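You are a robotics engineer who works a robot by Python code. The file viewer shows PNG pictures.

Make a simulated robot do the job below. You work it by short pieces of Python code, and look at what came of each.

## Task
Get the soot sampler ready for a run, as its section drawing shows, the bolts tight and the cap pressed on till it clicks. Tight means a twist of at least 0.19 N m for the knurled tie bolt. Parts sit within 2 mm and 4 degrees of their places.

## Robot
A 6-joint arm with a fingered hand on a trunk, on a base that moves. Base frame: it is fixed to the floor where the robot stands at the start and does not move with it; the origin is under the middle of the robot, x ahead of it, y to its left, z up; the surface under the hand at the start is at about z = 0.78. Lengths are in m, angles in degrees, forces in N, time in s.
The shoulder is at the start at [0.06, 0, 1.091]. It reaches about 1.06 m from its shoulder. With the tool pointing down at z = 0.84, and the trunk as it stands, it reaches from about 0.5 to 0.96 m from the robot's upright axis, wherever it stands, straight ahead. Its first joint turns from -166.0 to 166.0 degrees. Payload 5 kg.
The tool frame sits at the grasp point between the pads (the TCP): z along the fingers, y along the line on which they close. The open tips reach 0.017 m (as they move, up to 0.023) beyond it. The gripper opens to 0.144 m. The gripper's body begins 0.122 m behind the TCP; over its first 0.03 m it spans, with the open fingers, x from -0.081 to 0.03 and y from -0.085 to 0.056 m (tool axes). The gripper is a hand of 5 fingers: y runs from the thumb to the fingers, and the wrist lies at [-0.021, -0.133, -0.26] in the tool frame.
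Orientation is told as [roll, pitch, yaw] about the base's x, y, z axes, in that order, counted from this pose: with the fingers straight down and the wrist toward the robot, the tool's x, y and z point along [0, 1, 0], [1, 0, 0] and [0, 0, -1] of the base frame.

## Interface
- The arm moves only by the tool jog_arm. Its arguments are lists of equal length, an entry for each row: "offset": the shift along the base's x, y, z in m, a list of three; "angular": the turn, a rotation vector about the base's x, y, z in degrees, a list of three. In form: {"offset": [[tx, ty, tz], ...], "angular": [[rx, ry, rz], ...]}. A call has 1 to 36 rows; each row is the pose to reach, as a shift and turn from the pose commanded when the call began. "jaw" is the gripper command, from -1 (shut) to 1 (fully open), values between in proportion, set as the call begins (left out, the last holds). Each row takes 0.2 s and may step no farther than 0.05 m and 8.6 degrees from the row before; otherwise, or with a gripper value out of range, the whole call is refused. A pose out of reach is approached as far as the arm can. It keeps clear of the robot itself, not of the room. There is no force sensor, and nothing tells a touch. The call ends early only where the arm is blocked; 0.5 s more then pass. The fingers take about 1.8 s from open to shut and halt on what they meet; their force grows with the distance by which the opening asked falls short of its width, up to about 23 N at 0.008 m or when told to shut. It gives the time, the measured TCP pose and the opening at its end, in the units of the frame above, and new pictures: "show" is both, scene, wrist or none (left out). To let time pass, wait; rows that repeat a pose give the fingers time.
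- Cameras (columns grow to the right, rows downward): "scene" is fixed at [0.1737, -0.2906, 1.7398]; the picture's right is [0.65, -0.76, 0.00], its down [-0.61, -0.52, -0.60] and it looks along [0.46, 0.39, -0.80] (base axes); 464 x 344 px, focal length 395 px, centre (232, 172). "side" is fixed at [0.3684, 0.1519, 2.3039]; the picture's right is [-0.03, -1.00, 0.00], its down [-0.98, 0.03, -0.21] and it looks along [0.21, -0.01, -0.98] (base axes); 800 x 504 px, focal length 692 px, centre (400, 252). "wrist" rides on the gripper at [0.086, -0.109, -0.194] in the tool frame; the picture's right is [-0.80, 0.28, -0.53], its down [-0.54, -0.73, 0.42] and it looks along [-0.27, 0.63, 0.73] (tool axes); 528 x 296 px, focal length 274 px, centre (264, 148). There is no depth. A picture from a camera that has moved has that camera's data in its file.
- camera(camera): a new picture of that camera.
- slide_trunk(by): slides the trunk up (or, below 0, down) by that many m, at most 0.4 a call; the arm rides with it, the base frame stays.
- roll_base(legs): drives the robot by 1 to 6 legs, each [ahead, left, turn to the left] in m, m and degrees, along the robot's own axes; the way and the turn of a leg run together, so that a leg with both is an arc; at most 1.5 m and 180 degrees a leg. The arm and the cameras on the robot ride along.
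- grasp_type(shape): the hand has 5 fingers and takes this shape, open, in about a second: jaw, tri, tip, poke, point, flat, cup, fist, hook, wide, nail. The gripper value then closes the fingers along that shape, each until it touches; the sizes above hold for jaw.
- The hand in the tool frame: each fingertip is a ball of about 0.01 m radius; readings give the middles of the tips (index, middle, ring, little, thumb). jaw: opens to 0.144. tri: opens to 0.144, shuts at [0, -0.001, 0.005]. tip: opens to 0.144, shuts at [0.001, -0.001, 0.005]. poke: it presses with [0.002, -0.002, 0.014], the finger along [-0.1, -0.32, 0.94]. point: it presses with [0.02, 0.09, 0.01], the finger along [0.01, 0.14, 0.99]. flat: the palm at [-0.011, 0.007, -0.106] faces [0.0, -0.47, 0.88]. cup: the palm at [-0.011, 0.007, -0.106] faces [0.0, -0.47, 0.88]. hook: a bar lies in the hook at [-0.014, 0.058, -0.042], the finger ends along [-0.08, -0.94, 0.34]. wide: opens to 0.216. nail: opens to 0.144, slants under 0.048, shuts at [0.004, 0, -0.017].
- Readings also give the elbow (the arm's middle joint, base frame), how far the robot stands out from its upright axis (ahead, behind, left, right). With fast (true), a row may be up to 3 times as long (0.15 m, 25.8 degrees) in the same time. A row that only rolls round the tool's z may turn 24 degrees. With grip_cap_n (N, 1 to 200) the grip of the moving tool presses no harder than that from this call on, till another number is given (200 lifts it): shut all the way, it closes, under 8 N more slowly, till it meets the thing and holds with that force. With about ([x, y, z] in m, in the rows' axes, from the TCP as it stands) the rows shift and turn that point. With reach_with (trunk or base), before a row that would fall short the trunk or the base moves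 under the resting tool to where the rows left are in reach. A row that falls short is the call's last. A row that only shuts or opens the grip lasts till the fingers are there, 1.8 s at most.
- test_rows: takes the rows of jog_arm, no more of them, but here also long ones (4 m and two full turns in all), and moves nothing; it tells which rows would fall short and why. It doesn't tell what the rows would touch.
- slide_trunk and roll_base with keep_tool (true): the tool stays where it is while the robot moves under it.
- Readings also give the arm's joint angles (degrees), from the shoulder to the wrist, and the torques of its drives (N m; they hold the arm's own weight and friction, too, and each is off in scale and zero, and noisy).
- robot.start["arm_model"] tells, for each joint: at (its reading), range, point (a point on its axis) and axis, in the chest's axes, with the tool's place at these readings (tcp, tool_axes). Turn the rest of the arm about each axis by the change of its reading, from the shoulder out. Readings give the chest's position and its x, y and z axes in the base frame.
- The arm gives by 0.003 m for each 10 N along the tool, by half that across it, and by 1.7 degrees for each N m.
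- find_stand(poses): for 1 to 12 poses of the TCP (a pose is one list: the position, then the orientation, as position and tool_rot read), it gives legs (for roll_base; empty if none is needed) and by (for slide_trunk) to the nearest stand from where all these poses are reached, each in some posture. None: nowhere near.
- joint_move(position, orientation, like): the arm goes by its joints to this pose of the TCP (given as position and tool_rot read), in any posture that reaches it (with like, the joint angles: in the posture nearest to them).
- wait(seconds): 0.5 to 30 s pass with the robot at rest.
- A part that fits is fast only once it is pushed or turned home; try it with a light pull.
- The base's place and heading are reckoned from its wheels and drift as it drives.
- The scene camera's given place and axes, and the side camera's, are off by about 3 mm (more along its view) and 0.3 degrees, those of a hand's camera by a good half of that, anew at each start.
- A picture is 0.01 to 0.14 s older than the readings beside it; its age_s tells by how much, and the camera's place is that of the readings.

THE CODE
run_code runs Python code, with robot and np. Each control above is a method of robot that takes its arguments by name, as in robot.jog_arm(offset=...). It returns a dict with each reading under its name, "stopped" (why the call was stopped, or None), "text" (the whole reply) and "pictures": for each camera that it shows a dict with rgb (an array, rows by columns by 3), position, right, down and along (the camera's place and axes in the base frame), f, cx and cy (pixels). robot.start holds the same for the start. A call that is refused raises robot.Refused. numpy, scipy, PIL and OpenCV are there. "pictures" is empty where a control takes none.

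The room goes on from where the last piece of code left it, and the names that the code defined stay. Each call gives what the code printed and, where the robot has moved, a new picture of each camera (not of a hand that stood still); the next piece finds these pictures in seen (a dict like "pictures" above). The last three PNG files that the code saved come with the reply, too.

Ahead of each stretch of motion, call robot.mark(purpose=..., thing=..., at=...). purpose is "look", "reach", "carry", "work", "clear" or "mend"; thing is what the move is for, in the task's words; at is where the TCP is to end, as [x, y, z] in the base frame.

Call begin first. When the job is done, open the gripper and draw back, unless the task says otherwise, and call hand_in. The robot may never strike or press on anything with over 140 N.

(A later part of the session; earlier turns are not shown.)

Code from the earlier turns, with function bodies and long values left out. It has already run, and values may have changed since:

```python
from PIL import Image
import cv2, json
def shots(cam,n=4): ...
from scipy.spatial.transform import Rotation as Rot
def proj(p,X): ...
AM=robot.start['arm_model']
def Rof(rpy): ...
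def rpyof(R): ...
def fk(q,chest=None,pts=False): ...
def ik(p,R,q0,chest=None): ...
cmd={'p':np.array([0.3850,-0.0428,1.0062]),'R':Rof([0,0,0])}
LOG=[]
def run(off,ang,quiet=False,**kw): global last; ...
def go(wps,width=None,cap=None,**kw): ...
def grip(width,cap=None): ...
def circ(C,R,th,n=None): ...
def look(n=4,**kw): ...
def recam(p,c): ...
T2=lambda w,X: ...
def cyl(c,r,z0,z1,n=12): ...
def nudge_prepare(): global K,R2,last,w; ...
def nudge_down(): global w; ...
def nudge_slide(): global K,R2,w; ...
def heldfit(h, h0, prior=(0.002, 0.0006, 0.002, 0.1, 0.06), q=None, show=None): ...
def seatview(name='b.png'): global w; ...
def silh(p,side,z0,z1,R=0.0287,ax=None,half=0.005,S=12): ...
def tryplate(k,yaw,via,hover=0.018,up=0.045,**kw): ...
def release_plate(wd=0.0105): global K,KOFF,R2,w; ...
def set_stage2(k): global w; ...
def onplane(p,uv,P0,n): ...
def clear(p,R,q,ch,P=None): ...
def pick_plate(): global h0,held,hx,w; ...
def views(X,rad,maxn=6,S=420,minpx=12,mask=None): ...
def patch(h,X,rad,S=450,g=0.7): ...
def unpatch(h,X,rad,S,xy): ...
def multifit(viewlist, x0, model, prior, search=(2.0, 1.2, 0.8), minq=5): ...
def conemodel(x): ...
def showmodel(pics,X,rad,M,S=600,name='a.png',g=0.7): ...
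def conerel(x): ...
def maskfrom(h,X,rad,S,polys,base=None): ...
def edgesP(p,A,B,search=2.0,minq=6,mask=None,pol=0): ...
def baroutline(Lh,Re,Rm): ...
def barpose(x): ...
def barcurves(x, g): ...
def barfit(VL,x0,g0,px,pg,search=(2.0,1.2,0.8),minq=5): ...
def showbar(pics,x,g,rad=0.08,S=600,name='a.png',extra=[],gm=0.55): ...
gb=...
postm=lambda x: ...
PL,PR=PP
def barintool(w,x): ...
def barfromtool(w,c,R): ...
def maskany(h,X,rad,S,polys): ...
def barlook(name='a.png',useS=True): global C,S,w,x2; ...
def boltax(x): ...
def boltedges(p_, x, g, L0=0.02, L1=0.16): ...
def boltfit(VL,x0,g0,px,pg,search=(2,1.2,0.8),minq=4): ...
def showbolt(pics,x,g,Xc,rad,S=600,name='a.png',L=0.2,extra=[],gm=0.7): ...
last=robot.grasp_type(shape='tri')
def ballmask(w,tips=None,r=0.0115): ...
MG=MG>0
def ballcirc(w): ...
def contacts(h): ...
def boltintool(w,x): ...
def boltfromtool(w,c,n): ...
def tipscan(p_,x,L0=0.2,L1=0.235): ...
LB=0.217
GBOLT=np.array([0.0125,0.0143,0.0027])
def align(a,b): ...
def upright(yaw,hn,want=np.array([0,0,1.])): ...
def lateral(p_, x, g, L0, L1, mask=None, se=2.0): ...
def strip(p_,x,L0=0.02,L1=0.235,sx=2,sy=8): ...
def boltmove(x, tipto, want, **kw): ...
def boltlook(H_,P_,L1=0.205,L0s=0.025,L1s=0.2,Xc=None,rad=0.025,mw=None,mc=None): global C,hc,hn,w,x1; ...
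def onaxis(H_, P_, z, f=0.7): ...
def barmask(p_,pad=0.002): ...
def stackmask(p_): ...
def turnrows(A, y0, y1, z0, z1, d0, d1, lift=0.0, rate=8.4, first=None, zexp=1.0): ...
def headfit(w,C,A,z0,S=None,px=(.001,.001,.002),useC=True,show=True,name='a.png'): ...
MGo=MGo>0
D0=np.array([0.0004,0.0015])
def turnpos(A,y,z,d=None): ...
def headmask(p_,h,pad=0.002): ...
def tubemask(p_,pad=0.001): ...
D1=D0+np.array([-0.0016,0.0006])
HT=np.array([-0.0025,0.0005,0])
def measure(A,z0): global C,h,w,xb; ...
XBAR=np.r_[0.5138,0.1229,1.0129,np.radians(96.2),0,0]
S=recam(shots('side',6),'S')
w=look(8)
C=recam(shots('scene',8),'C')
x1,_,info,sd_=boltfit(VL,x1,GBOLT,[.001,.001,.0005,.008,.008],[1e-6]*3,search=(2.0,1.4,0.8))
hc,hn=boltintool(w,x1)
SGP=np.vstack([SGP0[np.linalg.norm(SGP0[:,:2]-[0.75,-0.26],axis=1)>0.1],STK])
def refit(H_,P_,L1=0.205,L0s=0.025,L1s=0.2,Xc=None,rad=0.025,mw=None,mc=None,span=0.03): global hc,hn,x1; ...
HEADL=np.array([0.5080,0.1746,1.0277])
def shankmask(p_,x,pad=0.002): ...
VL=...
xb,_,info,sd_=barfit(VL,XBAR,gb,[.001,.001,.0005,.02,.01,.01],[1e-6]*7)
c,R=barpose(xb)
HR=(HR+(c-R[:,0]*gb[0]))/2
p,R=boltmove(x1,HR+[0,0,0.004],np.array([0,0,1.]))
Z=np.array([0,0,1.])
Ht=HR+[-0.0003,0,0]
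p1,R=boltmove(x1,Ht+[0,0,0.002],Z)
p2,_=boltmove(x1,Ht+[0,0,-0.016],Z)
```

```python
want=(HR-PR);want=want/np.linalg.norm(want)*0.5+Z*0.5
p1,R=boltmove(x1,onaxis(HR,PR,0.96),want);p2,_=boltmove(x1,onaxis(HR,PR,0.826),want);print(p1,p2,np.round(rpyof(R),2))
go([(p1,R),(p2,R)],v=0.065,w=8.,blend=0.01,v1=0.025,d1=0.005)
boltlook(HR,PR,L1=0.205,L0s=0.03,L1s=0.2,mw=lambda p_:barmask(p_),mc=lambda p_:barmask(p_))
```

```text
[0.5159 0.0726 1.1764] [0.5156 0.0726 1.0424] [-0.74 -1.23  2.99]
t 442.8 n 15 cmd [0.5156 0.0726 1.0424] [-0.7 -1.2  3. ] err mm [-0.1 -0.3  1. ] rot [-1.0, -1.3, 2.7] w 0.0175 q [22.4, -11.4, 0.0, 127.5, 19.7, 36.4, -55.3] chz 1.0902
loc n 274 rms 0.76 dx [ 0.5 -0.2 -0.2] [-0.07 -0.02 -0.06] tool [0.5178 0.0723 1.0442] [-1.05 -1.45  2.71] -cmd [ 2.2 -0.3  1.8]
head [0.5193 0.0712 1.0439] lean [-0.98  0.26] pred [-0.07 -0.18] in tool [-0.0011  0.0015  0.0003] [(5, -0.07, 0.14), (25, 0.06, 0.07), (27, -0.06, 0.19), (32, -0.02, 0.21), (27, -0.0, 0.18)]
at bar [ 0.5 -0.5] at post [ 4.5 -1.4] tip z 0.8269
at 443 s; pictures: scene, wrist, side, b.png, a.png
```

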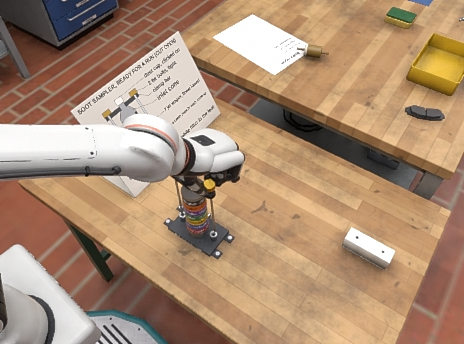

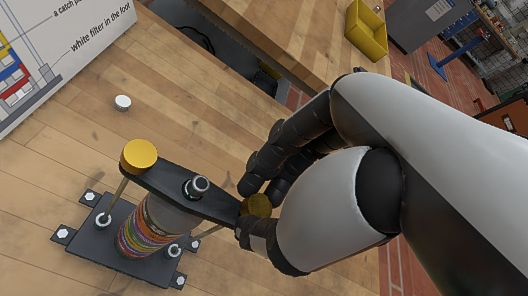

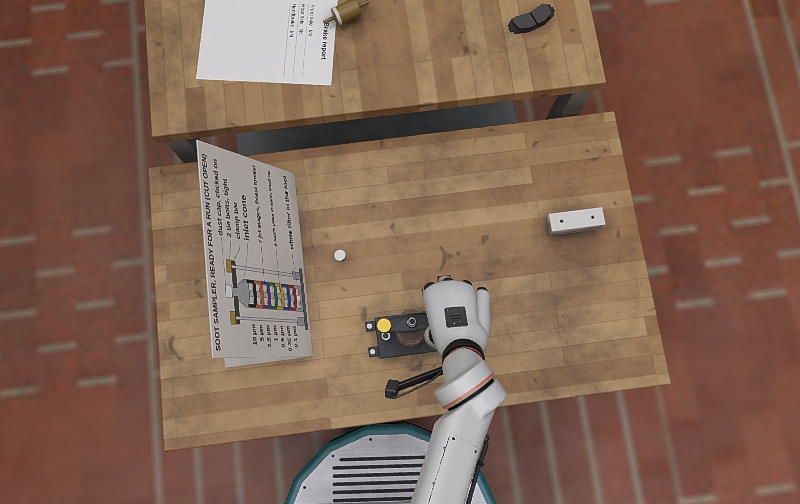

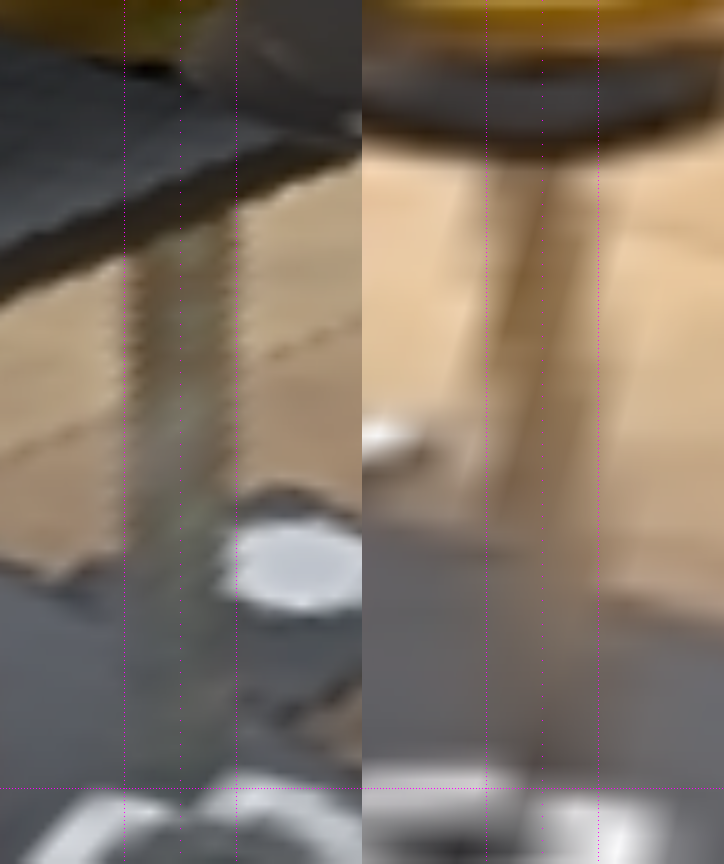

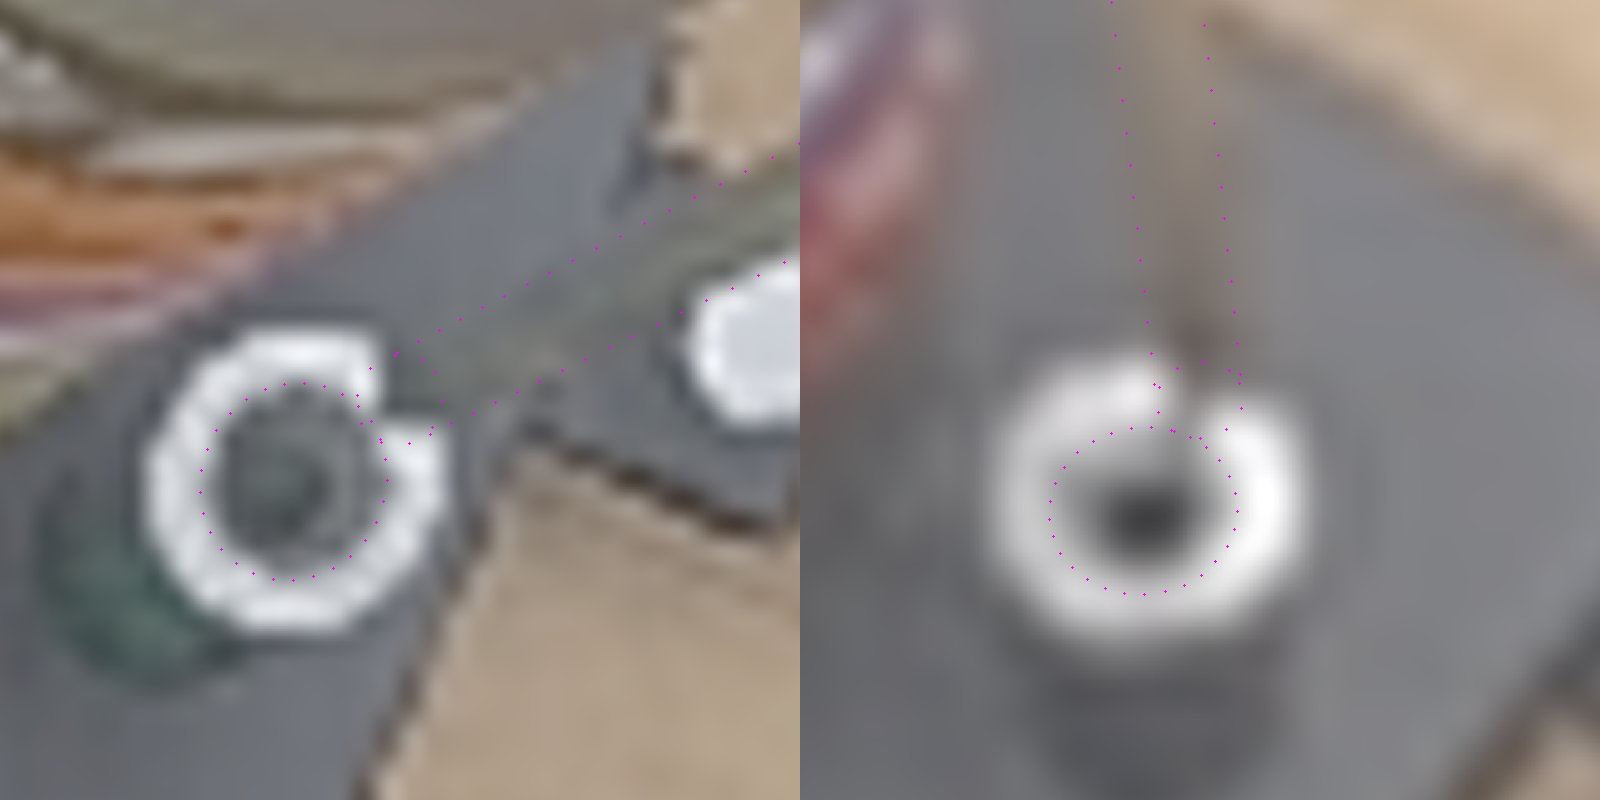

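```python
p,R=boltmove(x1,PR+[0,0,0.003],want);print(p,np.round(rpyof(R),2))
go([(p,R)],v=0.025,w=6.)
boltlook(HR,PR,L1=0.205,L0s=0.03,L1s=0.2,mw=lambda p_:barmask(p_),mc=lambda p_:barmask(p_))
```

```text
[0.5153 0.0729 1.0356] [-0.43 -0.17  2.99]
t 443.7 n 2 cmd [0.5153 0.0729 1.0356] [-0.4 -0.2  3. ] err mm [ 0.1 -1.  -0.8] rot [-0.6, -0.5, 2.7] w 0.0174 q [22.4, -10.6, 0.0, 127.4, 19.4, 36.6, -55.2] chz 1.0902
loc n 262 rms 0.76 dx [ 1.7  0.1 -0.2] [-0.1  -0.14 -0.05] tool [0.5165 0.0722 1.0371] [-0.7  -0.52  2.71] -cmd [ 1.2 -0.7  1.5]
head [0.5174 0.0711 1.0367] lean [-0.34 -0.14] pred [-0.04 -0.05] in tool [-0.0012  0.0009  0.0005] [(5, 0.13, 0.13), (31, 0.05, 0.08), (31, 0.03, 0.09), (32, 0.03, 0.1), (30, -0.08, 0.23)]
at bar [-1.7 -0.4] at post [0.1 0.1] tip z 0.8197
at 444 s; pictures: scene, wrist, side, b.png, a.png
```

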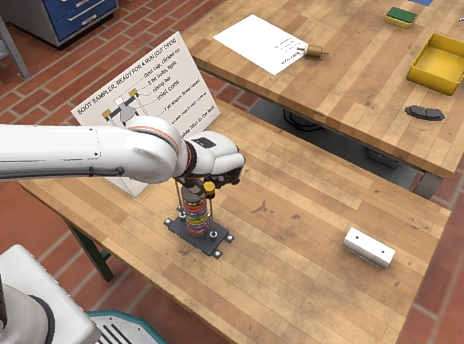

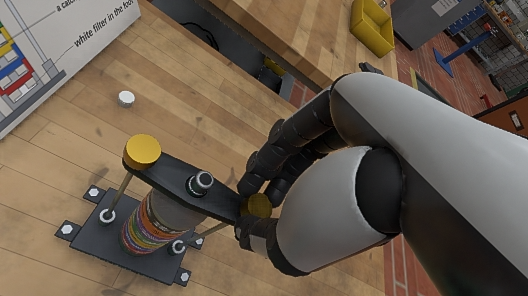

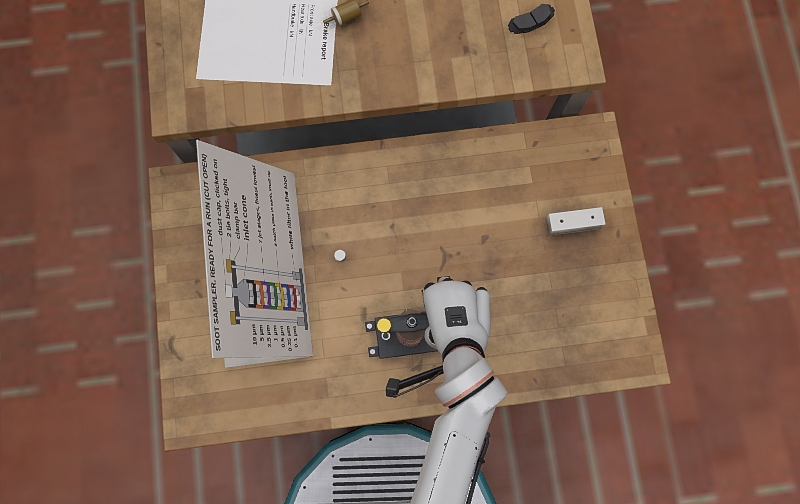

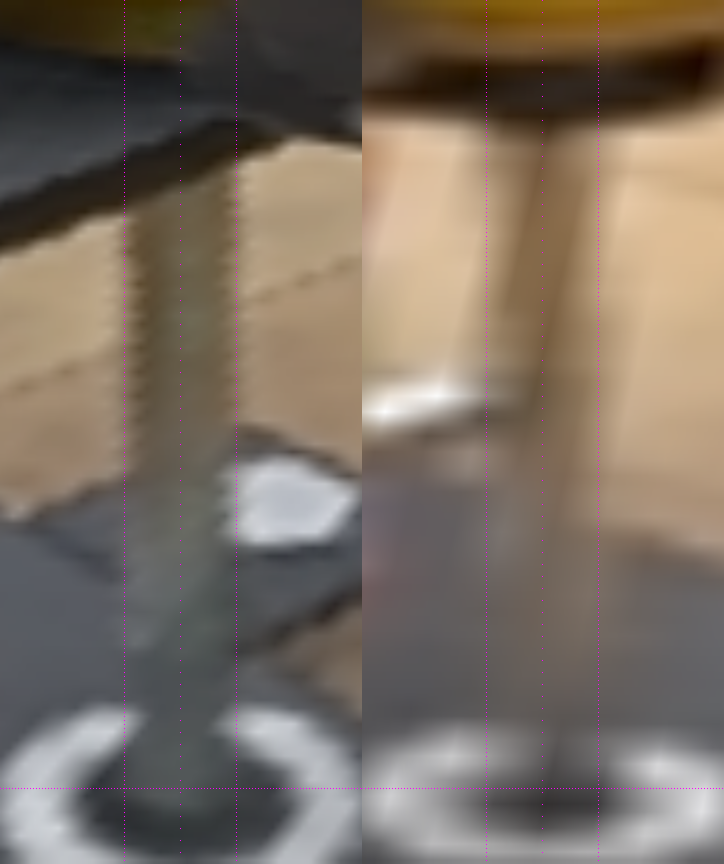

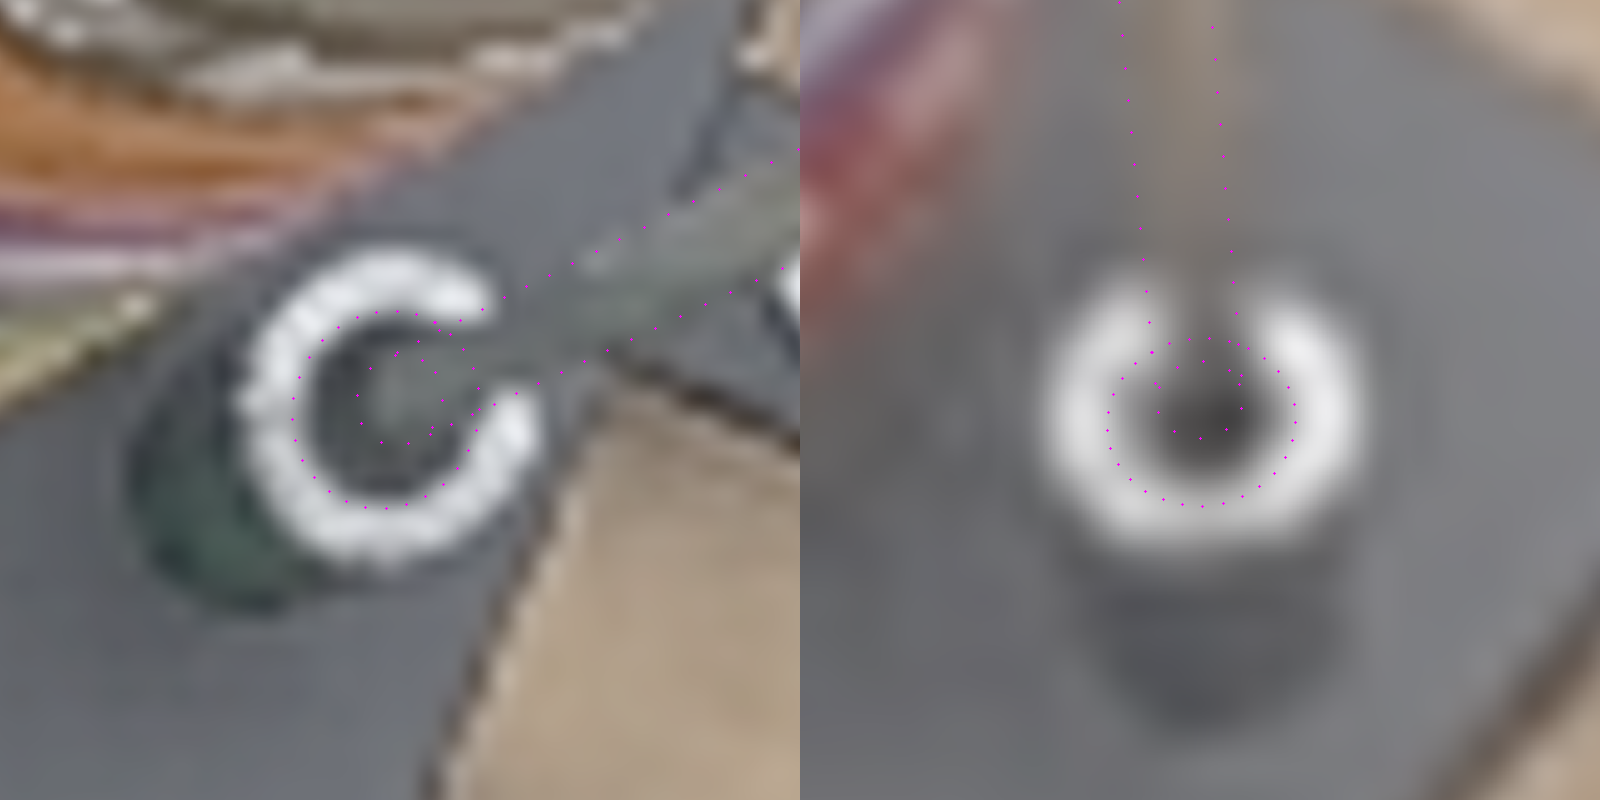

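```python
def jac(q,ch,X):
    p0,R0=fk(q,ch)[:2];J=[]
    for i in range(7):
        dq=np.array(q,float);dq[i]+=0.01;p,R=fk(dq,ch)[:2];a=np.radians(0.01)
        om=Rot.from_matrix(R@R0.T).as_rotvec()/a;v=(p-p0)/a+np.cross(om,R0@X);J.append(np.r_[v,om])
    return np.array(J)
def wrench(r,t0,X,t=None):
    J=jac(np.array(r['joint angles']),np.array(r['chest position']),np.array(X));k=[0,1,3,4,5,6]
    Ji=np.linalg.inv(J[k]);d=(np.array(r['joint torques'] if t is None else t)-t0)[k]
    return Ji@d,Ji
L_={r['clock']:r for p,R,r in LOG}
free=[L_[t]['joint torques'] for t in(372.9,389.1,405.8,422.3)];t0=np.mean(free,0);print(t0,np.std(free,0))
for t in(370.7,387.6,404.1,420.9,372.9,389.1,405.8,422.3):
    W,Ji=wrench(L_[t],t0,[-0.003,0,0.006]);print(t,W[:3].round(1),W[3:].round(2))
print(Ji.round(2))
print(jac(np.array(L_[420.9]['joint angles']),np.array(last['chest position']),np.array([-0.003,0,0.006])).round(3))
print([robot.camera(camera='wrist')['joint torques'] if 'joint torques' in robot.camera(camera='wrist') else None for i in range(4)])
```

```text
[  0.51  -25.82   -1.78  -13.635   0.585   1.595  -0.17 ] [0.1061 0.516  0.0274 0.1759 0.0403 0.0433 0.0158]
370.7 [-6.8 -5.4 -4.2] [-0.05 -0.8  -0.09]
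387.6 [-4.4  3.6  3.7] [-0.19 -0.21  0.12]
404.1 [-1.2  2.7  0.9] [ 0.13  0.25 -0.06]
420.9 [-2.8 -1.4 -6.9] [ 0.14 -0.15 -0.12]
372.9 [ 3.6 -0.2  0.1] [0.03 1.11 0.1 ]
389.1 [-2.7  0.1 -0.4] [-0.01 -0.84 -0.09]
405.8 [-1.2 -0.2  0.2] [ 0.01 -0.3  -0.04]
422.3 [0.3 0.2 0.1] [-0.03  0.02  0.02]
[[-0.08  2.89 -4.27 -1.69  2.53 -1.52]
 [-1.69 -0.14  0.2   1.4  -0.52  2.01]
 [ 0.   -0.7  -1.46 -2.73  3.97 -2.51]
 [ 0.45  0.05 -0.03  0.4   0.24 -0.94]
 [-0.02  0.86 -0.94 -1.38  1.97 -1.21]
 [-0.23  0.03 -0.05 -0.63  0.21 -0.91]]
[[-0.011 -0.459  0.     0.    -0.    -1.   ]
 [-0.061  0.003 -0.459  0.044  0.999 -0.   ]
 [ 0.     0.     0.     0.     0.     0.   ]
 [-0.36   0.016 -0.267  0.044  0.999 -0.   ]
 [ 0.016  0.295  0.009  0.946 -0.041 -0.32 ]
 [-0.151  0.179  0.086  0.307  0.608 -0.732]
 [-0.028 -0.048  0.011 -0.58   0.151 -0.801]]
[None, None, None, None]
at 444 s; pictures: none, as the robot has not moved
```

```python
def wrenchB(r,t0,X=(-0.003,0,0.006),t=None,sM=0.08,sn=(0.3,0.6,0.3,0.06,0.06,0.025)):
    J=jac(np.array(r['joint angles']),np.array(r['chest position']),np.array(X));k=[0,1,3,4,5,6];J=J[k]
    d=(np.array(r['joint torques'] if t is None else t)-t0)[k];sn=np.array(sn);sp=np.array([15,15,15,sM,sM,0.5])
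    A=np.vstack([J/sn[:,None],np.diag(1/sp)]);Cv=np.linalg.inv(A.T@A);W=Cv@A.T@np.r_[d/sn,np.zeros(6)]
    return W,np.sqrt(np.diag(Cv)),((d-J@W)/sn).round(1)
for t in(370.7,387.6,404.1,420.9,372.9,389.1,405.8,422.3):
    W,s,e=wrenchB(L_[t],t0);print(t,W[:3].round(1),W[3:].round(2),s[5].round(3),e)
print('at yaw 60');t60=np.mean([L_[t]['joint torques'] for t in(379.7,395.9,412.7)],0);print([L_[t]['joint torques'] for t in(379.7,395.9,412.7)])
for t in(380.8,397.2,414.0):
    W,s,e=wrenchB(L_[t],t60);print(t,W[:3].round(1),W[3:].round(2),s[5].round(3),e)
print(robot.camera(camera='wrist').keys())
print(AM)
```

```text
370.7 [-4.1 -5.5 -4.3] [-0.   -0.01 -0.06] 0.052 [-0.  -1.1  0.6  0.2 -0.3  0.1]
387.6 [-3.7  3.1  3.7] [-0.04 -0.    0.06] 0.052 [-1.  -0.3  0.1 -0.2 -0.1  0.2]
404.1 [-2.1  3.1  0.9] [ 0.03  0.   -0.02] 0.052 [ 0.6  0.4 -0.2  0.1  0.1 -0.1]
420.9 [-2.3 -1.1 -6.8] [ 0.04 -0.   -0.06] 0.052 [ 0.8 -0.2  0.2  0.2 -0.  -0.1]
372.9 [-0.2 -0.   0.2] [-0.01  0.02  0.03] 0.052 [-0.2  1.5 -0.8 -0.3  0.3 -0.1]
389.1 [ 0.2  0.  -0.5] [ 0.01 -0.01 -0.03] 0.052 [ 0.2 -1.2  0.6  0.2 -0.3  0. ]
405.8 [-0.2 -0.2  0.1] [ 0.01 -0.01 -0.01] 0.052 [ 0.1 -0.4  0.2  0.1 -0.1  0. ]
422.3 [0.2 0.2 0.1] [-0.01  0.    0.01] 0.052 [-0.1  0.  -0.  -0.  -0.   0. ]
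at yaw 60
[[0.93, -17.87, -1.71, -15.29, 2.2, 1.09, -0.19], [0.77, -16.93, -1.71, -16.09, 2.2, 1.15, -0.1], [0.66, -17.0, -1.78, -16.09, 2.1, 1.18, -0.12]]
380.8 [ 0.9 -0.1 -1.7] [-0.04  0.01 -0.07] 0.052 [-1.2 -0.6 -0.4 -0.4 -0.2  0.2]
397.2 [ 0.7 -0.6 -1.5] [-0.05  0.01 -0.06] 0.052 [-1.6 -1.1 -0.3 -0.5 -0.3  0.3]
414.0 [ 0.8 -0.  -0.5] [ 0.01 -0.01  0.  ] 0.052 [ 0.5 -0.2  0.4  0.2  0.  -0.1]
dict_keys(['stopped', 'text', 'taken', 'pictures'])
{'at': [50.72, -14.96, 0.0, 135.78, 30.45, 49.54, -92.2], 'range': [[-164.0, 164.0], [-84.0, 118.0], [0.0, 0.0], [2.0, 147.0], [-164.0, 164.0], [-164.0, 164.0], [-172.0, 172.0]], 'point': [[0.0599, 0.0, -0.1714], [0.0599, 0.0001, 0.0003], [0.0425, 0.0213, 0.1028], [0.0259, 0.0415, 0.3521], [0.11, -0.0613, 0.3185], [0.2617, -0.2468, 0.1756], [0.3038, -0.2468, 0.1196]], 'axis': [[0.0001, -0.0001, -1.0], [0.7741, 0.6331, 0.0001], [0.0, 0.0, 0.0], [0.7741, 0.6331, 0.0001], [0.5438, -0.6648, -0.5122], [0.9921, -0.0339, 0.1207], [0.6013, -0.0007, -0.799]], 'slides': [False, False, False, False, False, False, False], 'tcp': [0.3949, -0.2257, -0.0847], 'tool_axes': [[0.0007, 1.0, -0.0004], [1.0, -0.0007, -0.0006], [-0.0006, -0.0004, -1.0]]}
at 444 s; pictures: none, as the robot has not moved
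```

```python
tq_before=last['joint torques']
p,R=boltmove(x1,np.r_[PR[:2],0.8122],Z);print(p,np.round(rpyof(R),2))
go([(p,R)],v=0.012,w=6.)
print(tq_before,last['joint torques'],wrenchB(last,np.array(tq_before))[0].round(2))
boltlook(HR,PR,L1=0.195,L0s=0.03,L1s=0.19,mw=lambda p_:barmask(p_),mc=lambda p_:barmask(p_))
```

```text
[0.5164 0.0734 1.0281] [-0.55  0.17  2.99]
t 444.7 n 4 cmd [0.5164 0.0734 1.0281] [-0.6  0.2  3. ] err mm [0.6 0.  0.4] rot [-0.5, 0.3, 2.7] w 0.0174 q [22.0, -9.5, 0.0, 127.2, 18.8, 36.1, -54.4] chz 1.0902
[-0.06, -14.17, -1.73, -18.5, 1.08, -1.22, -0.09] [-0.45, -15.09, -1.72, -17.24, 1.13, -0.68, -0.02] [-2.    1.33  0.1  -0.01 -0.02 -0.04]
loc n 266 rms 0.77 dx [ 1.1  0.3 -0.2] [-0.04 -0.07  0.04] tool [0.518  0.0727 1.0303] [-0.68  0.23  2.7 ] -cmd [ 1.5 -0.7  2.2]
head [0.5187 0.0714 1.03  ] lean [ 0.09 -0.16] pred [ 0.42 -0.12] in tool [-0.0013  0.0006  0.0003] [(4, 0.02, 0.14), (34, 0.16, 0.17), (30, -0.08, 0.2), (34, 0.04, 0.17), (33, -0.08, 0.17)]
at bar [-0.6 -0.1] at post [-0.3  0.5] tip z 0.813
at 445 s; pictures: scene, wrist, side, b.png, a.png
```

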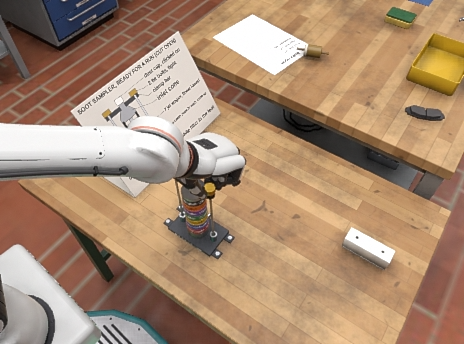

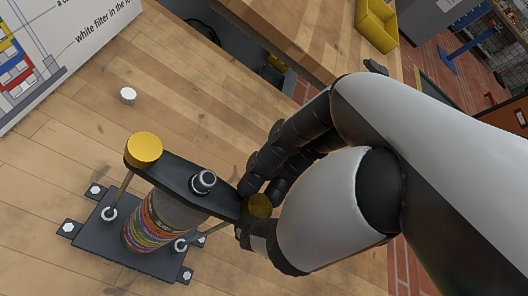

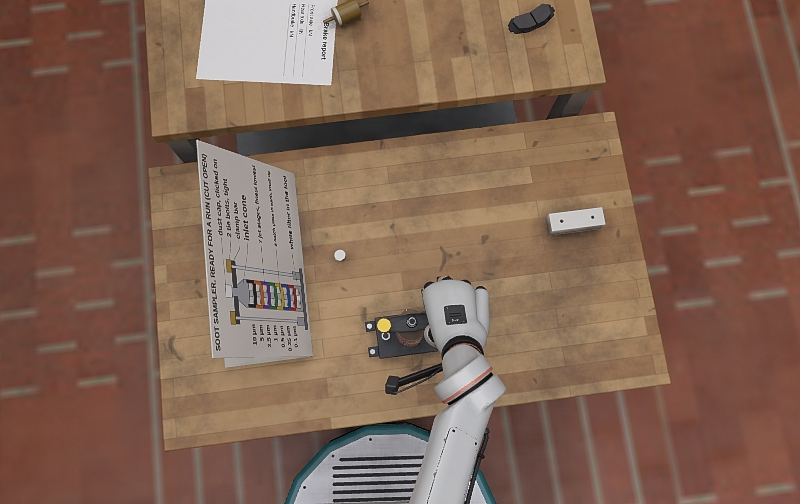

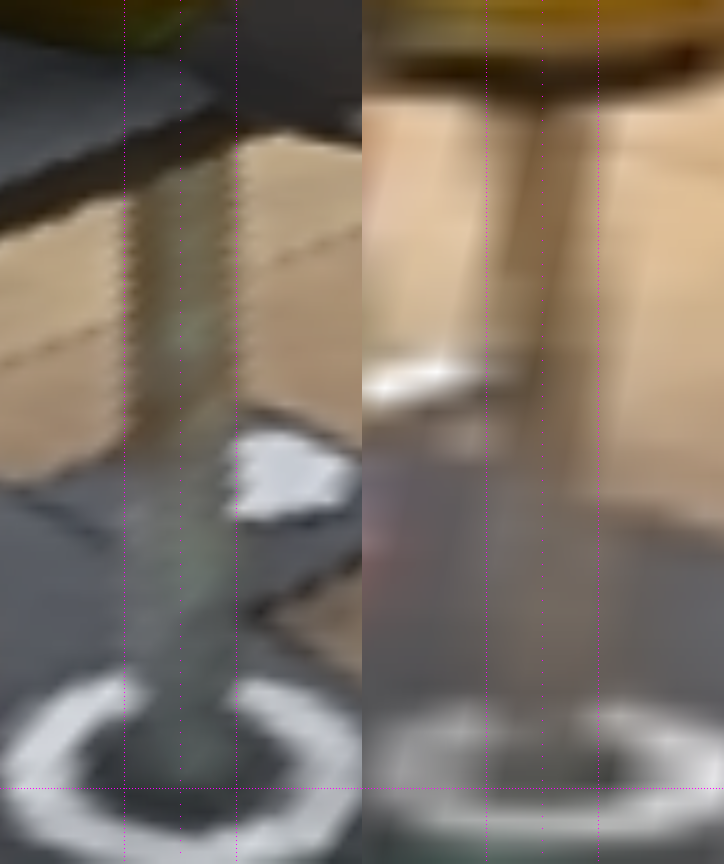

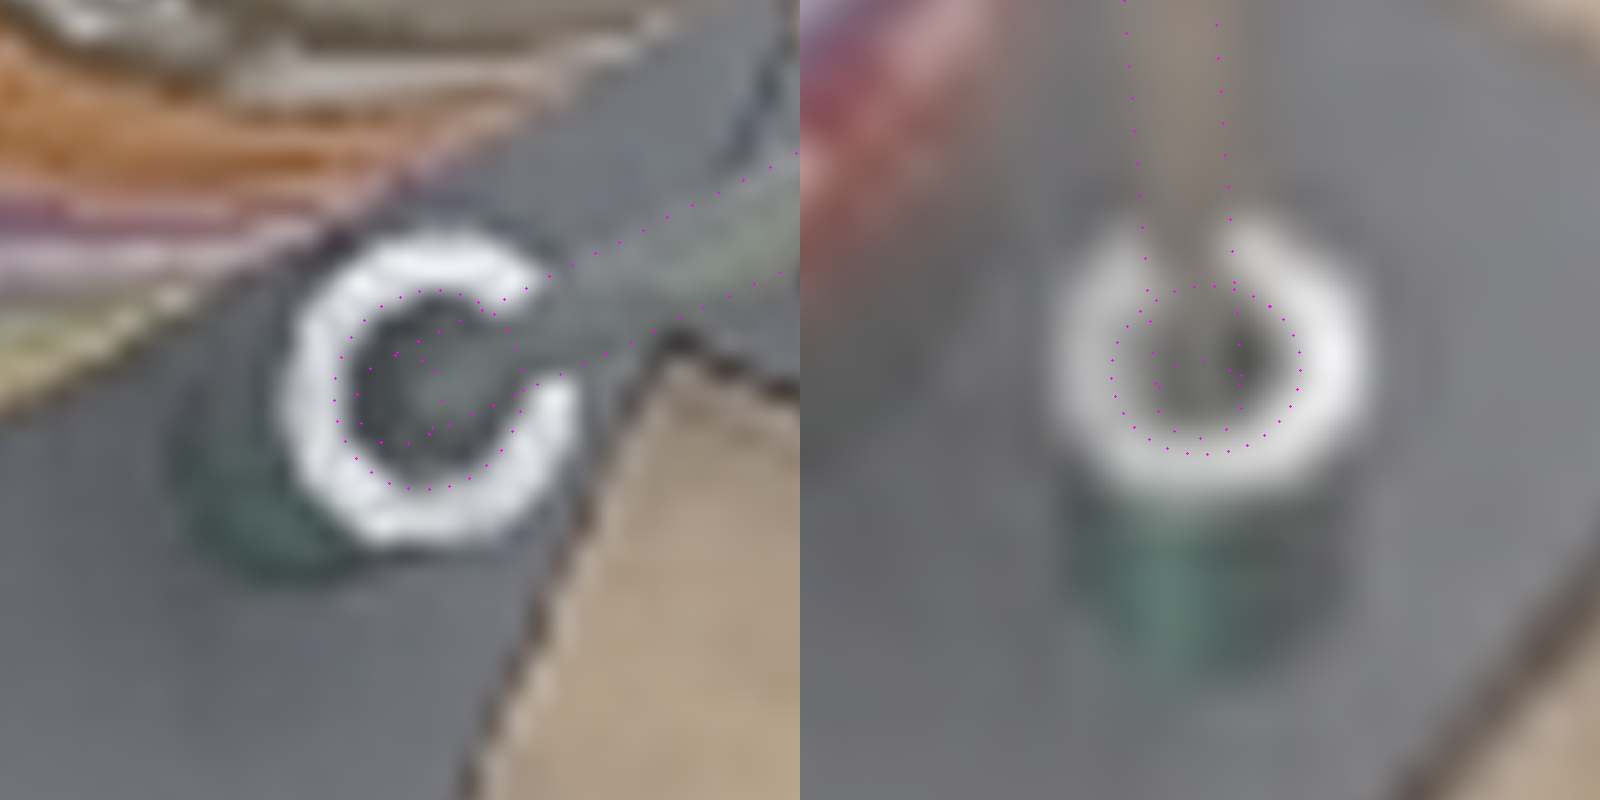

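```python
AR=np.array([0.5186,0.0715])
HT0=HT.copy();HT=np.array([-0.0038,0.0022,0]);dd=np.array([-0.0001,0.0017])
off,ang=turnrows(AR,3,-30,1.0281,1.0276,dd,dd,first=60.);HT=HT0
robot.mark(purpose="work",thing="right tie bolt",at=(cmd['p']+off[-1]).round(4).tolist())
print(off.round(4),ang.round(1))
run(off,ang);YAW=-30;tq=last['joint torques'];rg=last
grip(0.032);print(tq,last['joint torques'],wrenchB(rg,np.array(last['joint torques']))[0].round(2))
w=look(10);C=recam(shots('scene',8),'C')
VL=[(w,MGo|ballmask(w)|barmask(w)&~headmask(w,x1[:3],0.001),1,[0,1,2,3],0.03,0.195),(C,barmask(C),0.8,[2,3],0.03,0.19)]
x2,_,info,sd_=boltfit(VL,x1,GBOLT,[.001,.001,.001,.008,.008],[1e-6]*3,search=(2.0,1.2,0.8));print(x2[:3],np.degrees(x2[3:]),info,'in tool',T2(w,x2[:3]),'tip',x2[:3]-boltax(x2)*LB)
showbolt([w,C],x2,GBOLT,x2[:3]-[0,0,0.03],0.08,800,'a.png',L=LB,gm=0.6)
for y in(100,90,-200,-210,-220):
    q=np.array(last['joint angles'])
    for yy in np.linspace(-30,y,15): q,e=ik(turnpos(AR,yy,1.032),Rof([0,0,yy]),q,np.array(last['chest position']))
    print(y,q.round(),round(e,5),clear(turnpos(AR,y,1.032),Rof([0,0,y]),q,np.array(last['chest position']),SGP))
```

```text
[[ 0.0003  0.0002 -0.0001]
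 [ 0.0008  0.0004 -0.0002]
 [ 0.0014  0.0006 -0.0003]
 [ 0.002   0.0007 -0.0005]
 [ 0.0023  0.0008 -0.0005]] [[  0.   -0.   -4.1]
 [  0.1  -0.1 -12.4]
 [  0.1  -0.2 -20.6]
 [  0.2  -0.3 -28.9]
 [  0.2  -0.3 -33. ]]
t 446.0 n 5 cmd [0.5188 0.0742 1.0276] [ -0.3  -0.1 -30. ] err mm [-0.7  0.   0.7] rot [-0.2, 0.0, -30.2] w 0.0172 q [10.0, -11.7, 0.0, 129.5, -34.1, 34.0, 30.2] chz 1.0902
t 447.5 n 1 cmd [0.5188 0.0742 1.0276] [ -0.3  -0.1 -30. ] err mm [ 0.2 -0.5  0.8] rot [-0.3, 0.0, -30.1] w 0.0318 q [10.0, -11.6, 0.0, 129.4, -34.0, 33.9, 30.0] chz 1.0902
tips [0.0137, 0.0261, 0.0062] [-0.0002, -0.0281, 0.0043]
[0.83, -12.93, -1.78, -18.33, -0.79, -1.97, -0.12] [0.38, -14.09, -1.79, -17.83, -0.48, -1.72, -0.12] [ 1.95 -1.95 -1.27 -0.02  0.02 -0.03]
loc n 376 rms 0.74 dx [-0.2  0.8 -0.1] [-0.14 -0.05 -0.12] tool [0.5198 0.0724 1.0295] [ -0.35  -0.23 -30.17] -cmd [ 1.  -1.8  1.9]
[0.5188 0.0715 1.0301] [ 0.0306 -0.2364] [(0, 12, 0.06, 0.08), (1, 9, 0.05, 0.19), (2, 2, -0.19, 0.19), (3, 1, 0.44, 0.44), (2, 32, 0.04, 0.21), (3, 32, -0.09, 0.21)] in tool [-0.0013 -0.0004 -0.0005] tip [0.5187 0.0724 0.8131]
100 [  25.   22.    0.   89.   -7.  112. -167.] 0.0 [0.118 0.237 0.   ]
90 [  27.   19.    0.   93.   -1.  105. -158.] 0.0 [0.119 0.233 0.   ]
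-200 [ 13.  31.   0.  77. -51. 142. 132.] 0.0 [0.106 0.238 0.026]
-210 [ 15.  30.   0.  77. -44. 140. 141.] 0.0 [0.109 0.24  0.022]
-220 [ 18.  30.   0.  78. -37. 136. 151.] 0.0 [0.111 0.241 0.016]
at 448 s; pictures: scene, wrist, side, a.png
```

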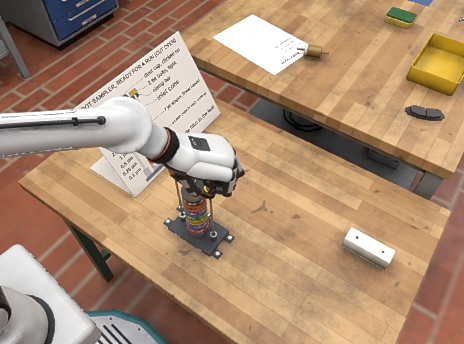

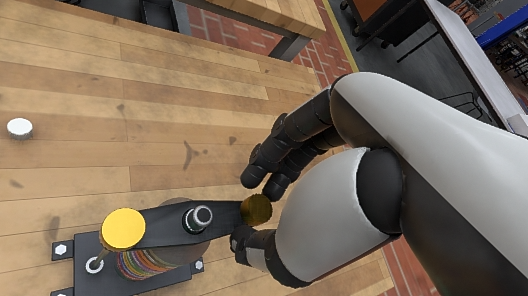

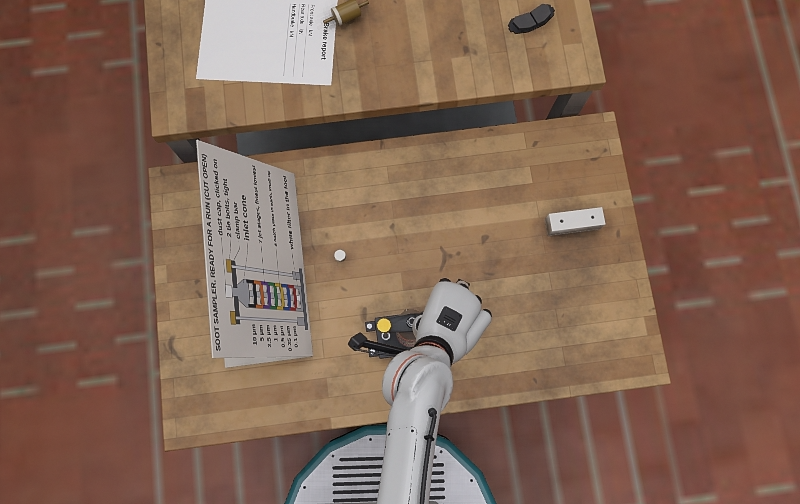

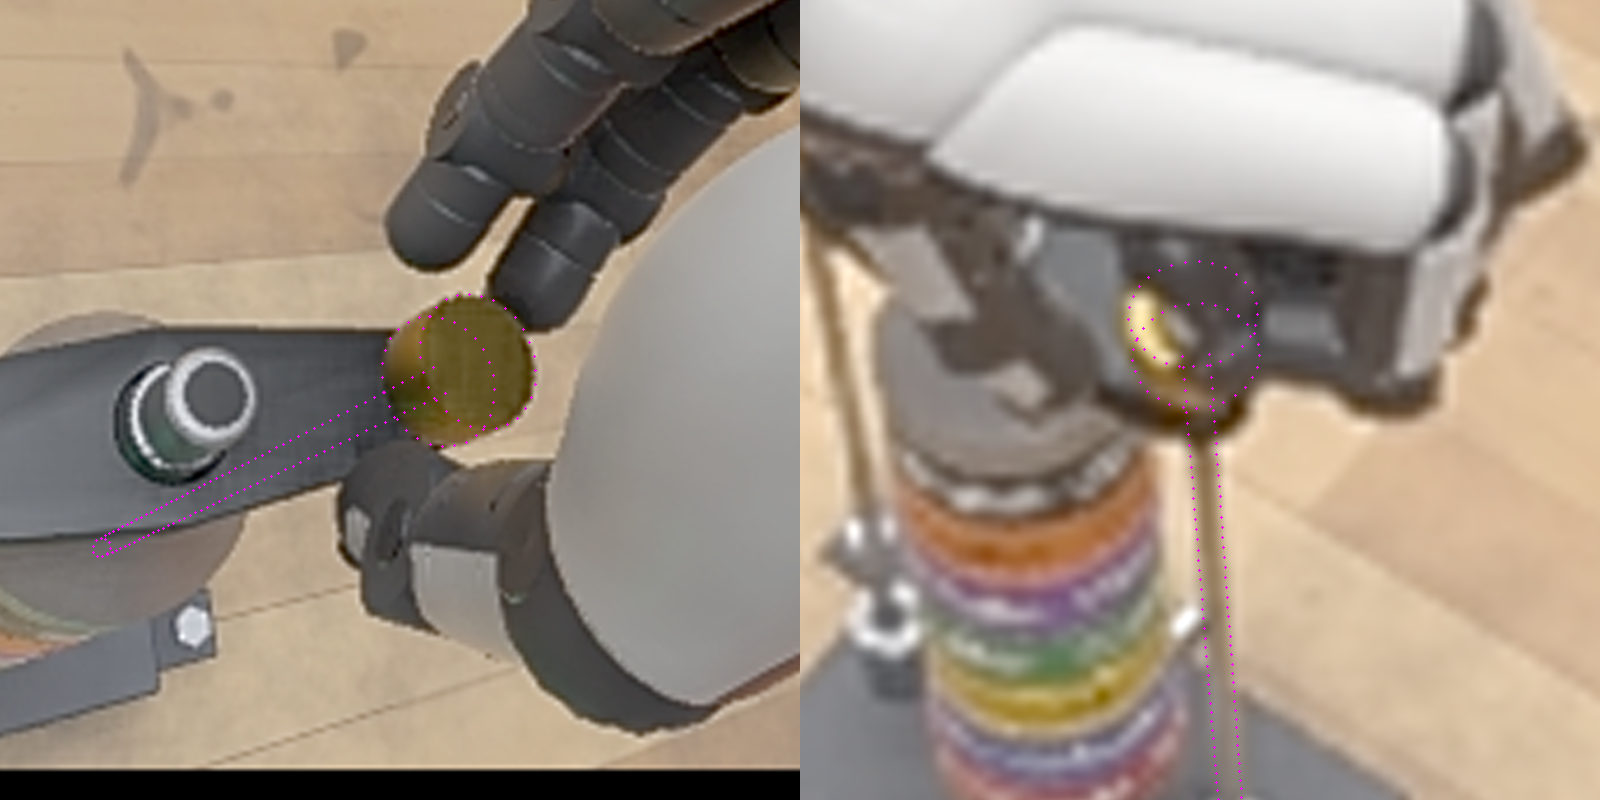

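```python
AR=np.array([0.5187,0.0715]);OTHER=[HEADL]
off,ang=turnrows(AR,-30,85,1.0276,1.0324,np.array([0.0008,-0.0002]),D0,lift=0.011)
robot.mark(purpose="work",thing="right tie bolt",at=turnpos(AR,-210,1.0322,D1).round(4).tolist())
run(off,ang);YAW=85
w=look(8);C=recam(shots('scene',4),'C')
h,info=headfit(w,C,AR,1.0301);print(h,info,'in tool',T2(w,h),last['joint torques'],last['fingertips'])
```

```text
t 451.6 n 15 cmd [0.5158 0.0697 1.0324] [ 0.  0. 85.] err mm [ 0.5 -0.1 -0.4] rot [0.1, 0.1, 85.1] w 0.0318 q [27.6, 17.2, 0.0, 95.8, 2.4, 101.6, -152.9] chz 1.0902
loc n 169 rms 0.74 dx [-0.2  3.2 -0.2] [ 0.11 -0.11 -0.04] tool [0.5166 0.0732 1.034 ] [-0.17 -0.05 85.04] -cmd [0.8 3.5 1.6]
[0.5182 0.0713 1.0313] [(16, -0.06, 0.13), (7, 0.17, 0.21)] in tool [-0.0017 -0.0018  0.0027] [0.33, -23.6, -1.88, -14.47, 2.18, 1.78, -0.09] [[0.0137, 0.0261, 0.0062], [-0.0113, 0.026, 0.0058], [-0.0353, -0.0101, -0.0777], [-0.0521, -0.0108, -0.0877], [-0.0002, -0.0281, 0.0043]]
at 452 s; pictures: scene, wrist, side, a.png
```

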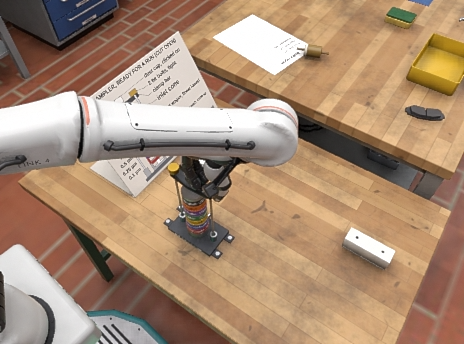

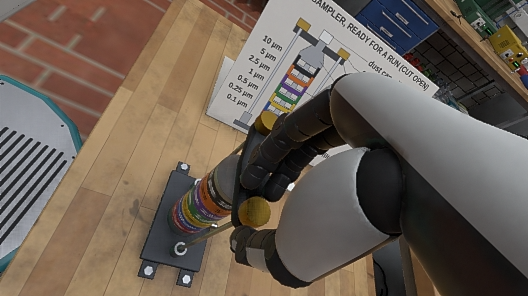

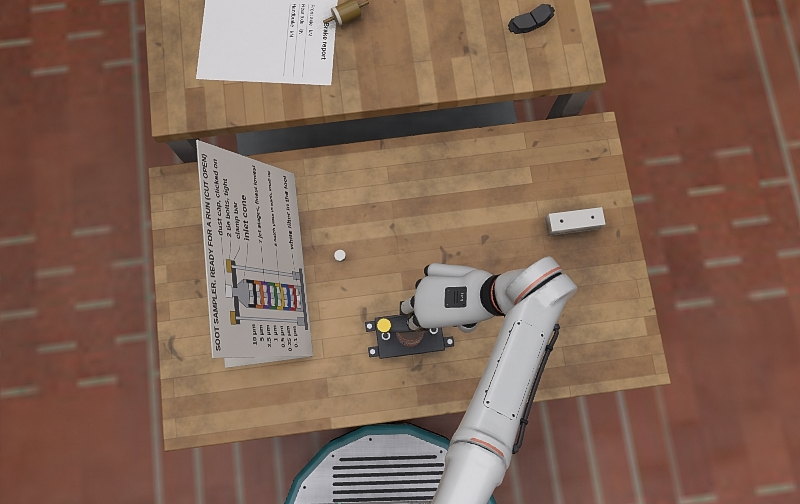

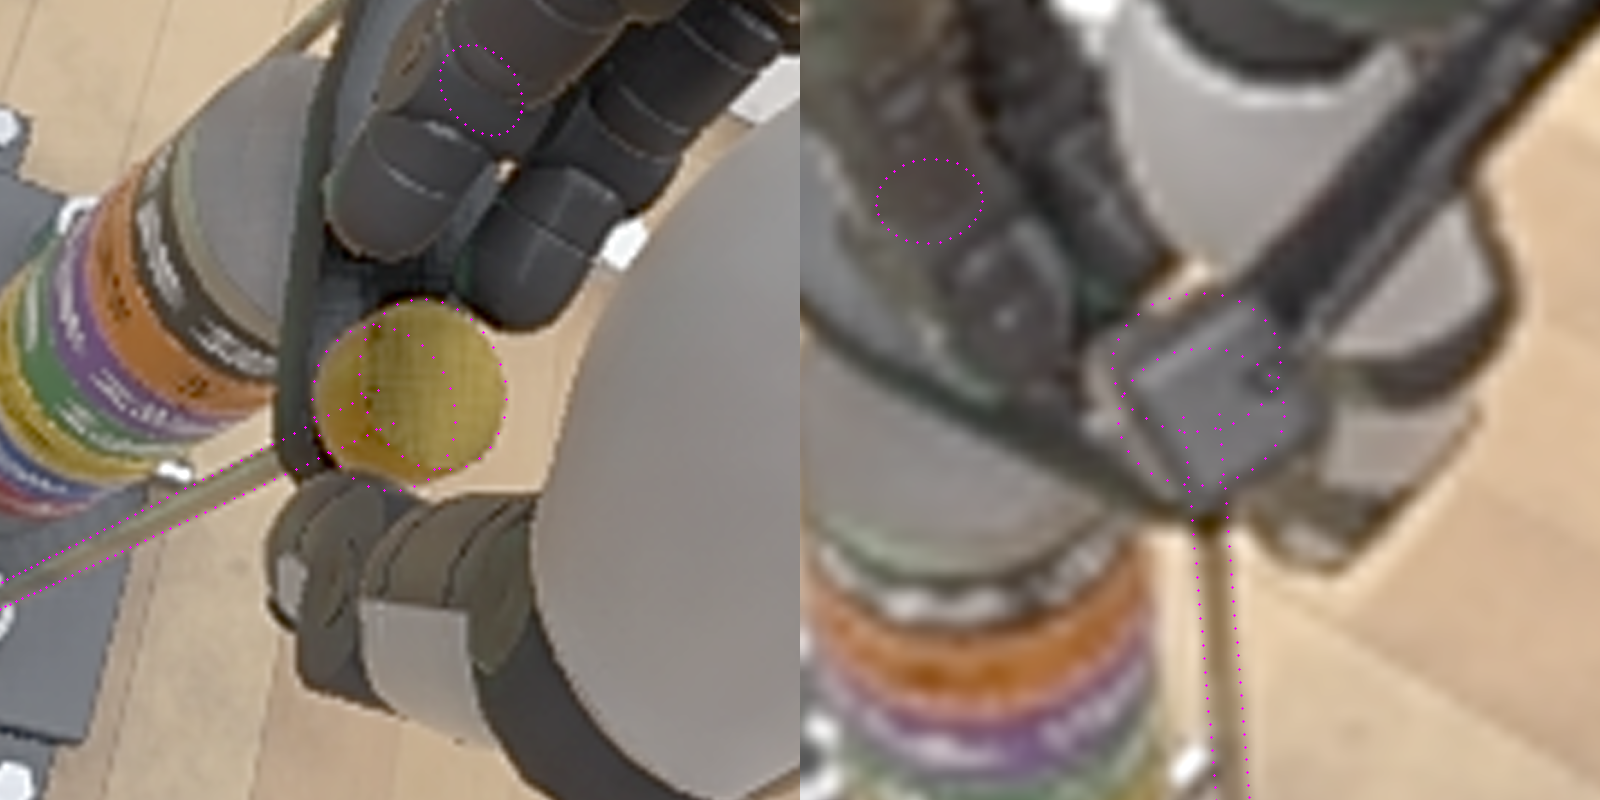

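```python
AR=np.array([0.5186,0.0715]);DR0=D0+[0,0.001];DR1=D1.copy()
grip(0.0,20);print(last['joint torques'],last['fingertips'])
off,ang=turnrows(AR,85,-210,1.0324,1.032,DR0,DR1,rate=8.45);print(len(off))
run(off,ang);YAW=-210;rg=last
print(last['joint torques'],last['fingertips'])
wg=look(6)
grip(0.032);print(last['joint torques'],wrenchB(rg,np.array(last['joint torques']))[0].round(2))
measure(AR,1.0295)
```

```text
t 452.7 n 1 cmd [0.5158 0.0697 1.0324] [ 0.  0. 85.] err mm [ 0.2  0.1 -0.6] rot [0.1, 0.1, 85.1] w 0.0154 q [27.6, 17.2, 0.0, 95.8, 2.3, 101.6, -152.9] chz 1.0901
tips [0.0119, 0.013, 0.0061] [0.0005, -0.0209, 0.004]
[0.89, -23.28, -1.76, -14.93, 2.2, 1.71, -0.22] [[0.0119, 0.013, 0.0061], [-0.0122, 0.0202, 0.0057], [-0.035, -0.0102, -0.0782], [-0.0515, -0.0113, -0.0885], [0.0005, -0.0209, 0.004]]
36
t 460.3 n 36 cmd [0.519 0.067 1.032] [  0.   0. 150.] err mm [ 0.  -1.5 -1.3] rot [0.2, -0.1, 149.9] w 0.0126 q [15.5, 30.4, 0.0, 76.8, -44.7, 139.7, 141.2] chz 1.0904
[-1.45, -27.87, -1.73, -13.47, 1.96, 2.18, -0.39] [[0.0122, 0.0123, 0.0054], [-0.0132, 0.0191, 0.0067], [-0.0353, -0.0061, -0.0924], [-0.0516, -0.0081, -0.1001], [-0.0009, -0.0196, 0.0044]]
loc n 136 rms 0.8 dx [-3.2  2.4  0.1] [ 0.15 -0.12 -0.09] tool [0.5157 0.0693 1.033 ] [  0.01  -0.15 149.79] -cmd [-3.3  2.3  1. ]
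t 461.8 n 1 cmd [0.519 0.067 1.032] [  0.   0. 150.] err mm [ 0.   0.1 -0.8] rot [0.1, -0.1, 149.9] w 0.0311 q [15.5, 30.4, 0.0, 76.9, -44.4, 139.6, 141.1] chz 1.0904
tips [0.0118, 0.0262, 0.0061] [0.0001, -0.0282, 0.004]
[0.65, -27.34, -1.78, -13.81, 0.57, 1.63, -0.16] [ 2.17  4.19 -1.39  0.   -0.02 -0.05]
loc n 139 rms 0.81 dx [-2.3  2.5  0.2] [ 0.2  -0.02 -0.15] tool [0.5164 0.0709 1.0326] [ -0.16  -0.25 149.82] -cmd [-2.5  3.9  0.6]
[0.5185 0.0709 1.03  ] [(18, -0.08, 0.17), (8, 0.11, 0.2)] in tool [-0.0011 -0.0017  0.0026]
[0.5137 0.1232 1.0126] [94.655   1.1787  0.2669] [(1, 10, 0.03, 0.17), (0, 14, -0.09, 0.28), (1, 16, -0.15, 0.33)] [0.0006 0.0005 0.0013 0.0121 0.0222 0.0289]
[0.5095 0.1748 1.0137] [0.5179 0.0716 1.0115]
[ 0.5185  0.0716  1.0295 -0.     -0.    ] [(0, 18, 0.06, 0.18), (1, 14, -0.07, 0.2)] [0.0003 0.0003 0.0007]
[0.5184 0.0713 1.0295 0.     0.    ] [(0, 18, 0.01, 0.12), (1, 8, 0.23, 0.23), (0, 18, -0.02, 0.18), (1, 14, -0.19, 0.2)] [0.0001 0.0002 0.0003]
at 462 s; pictures: scene, wrist, side, b.png, a.png
```

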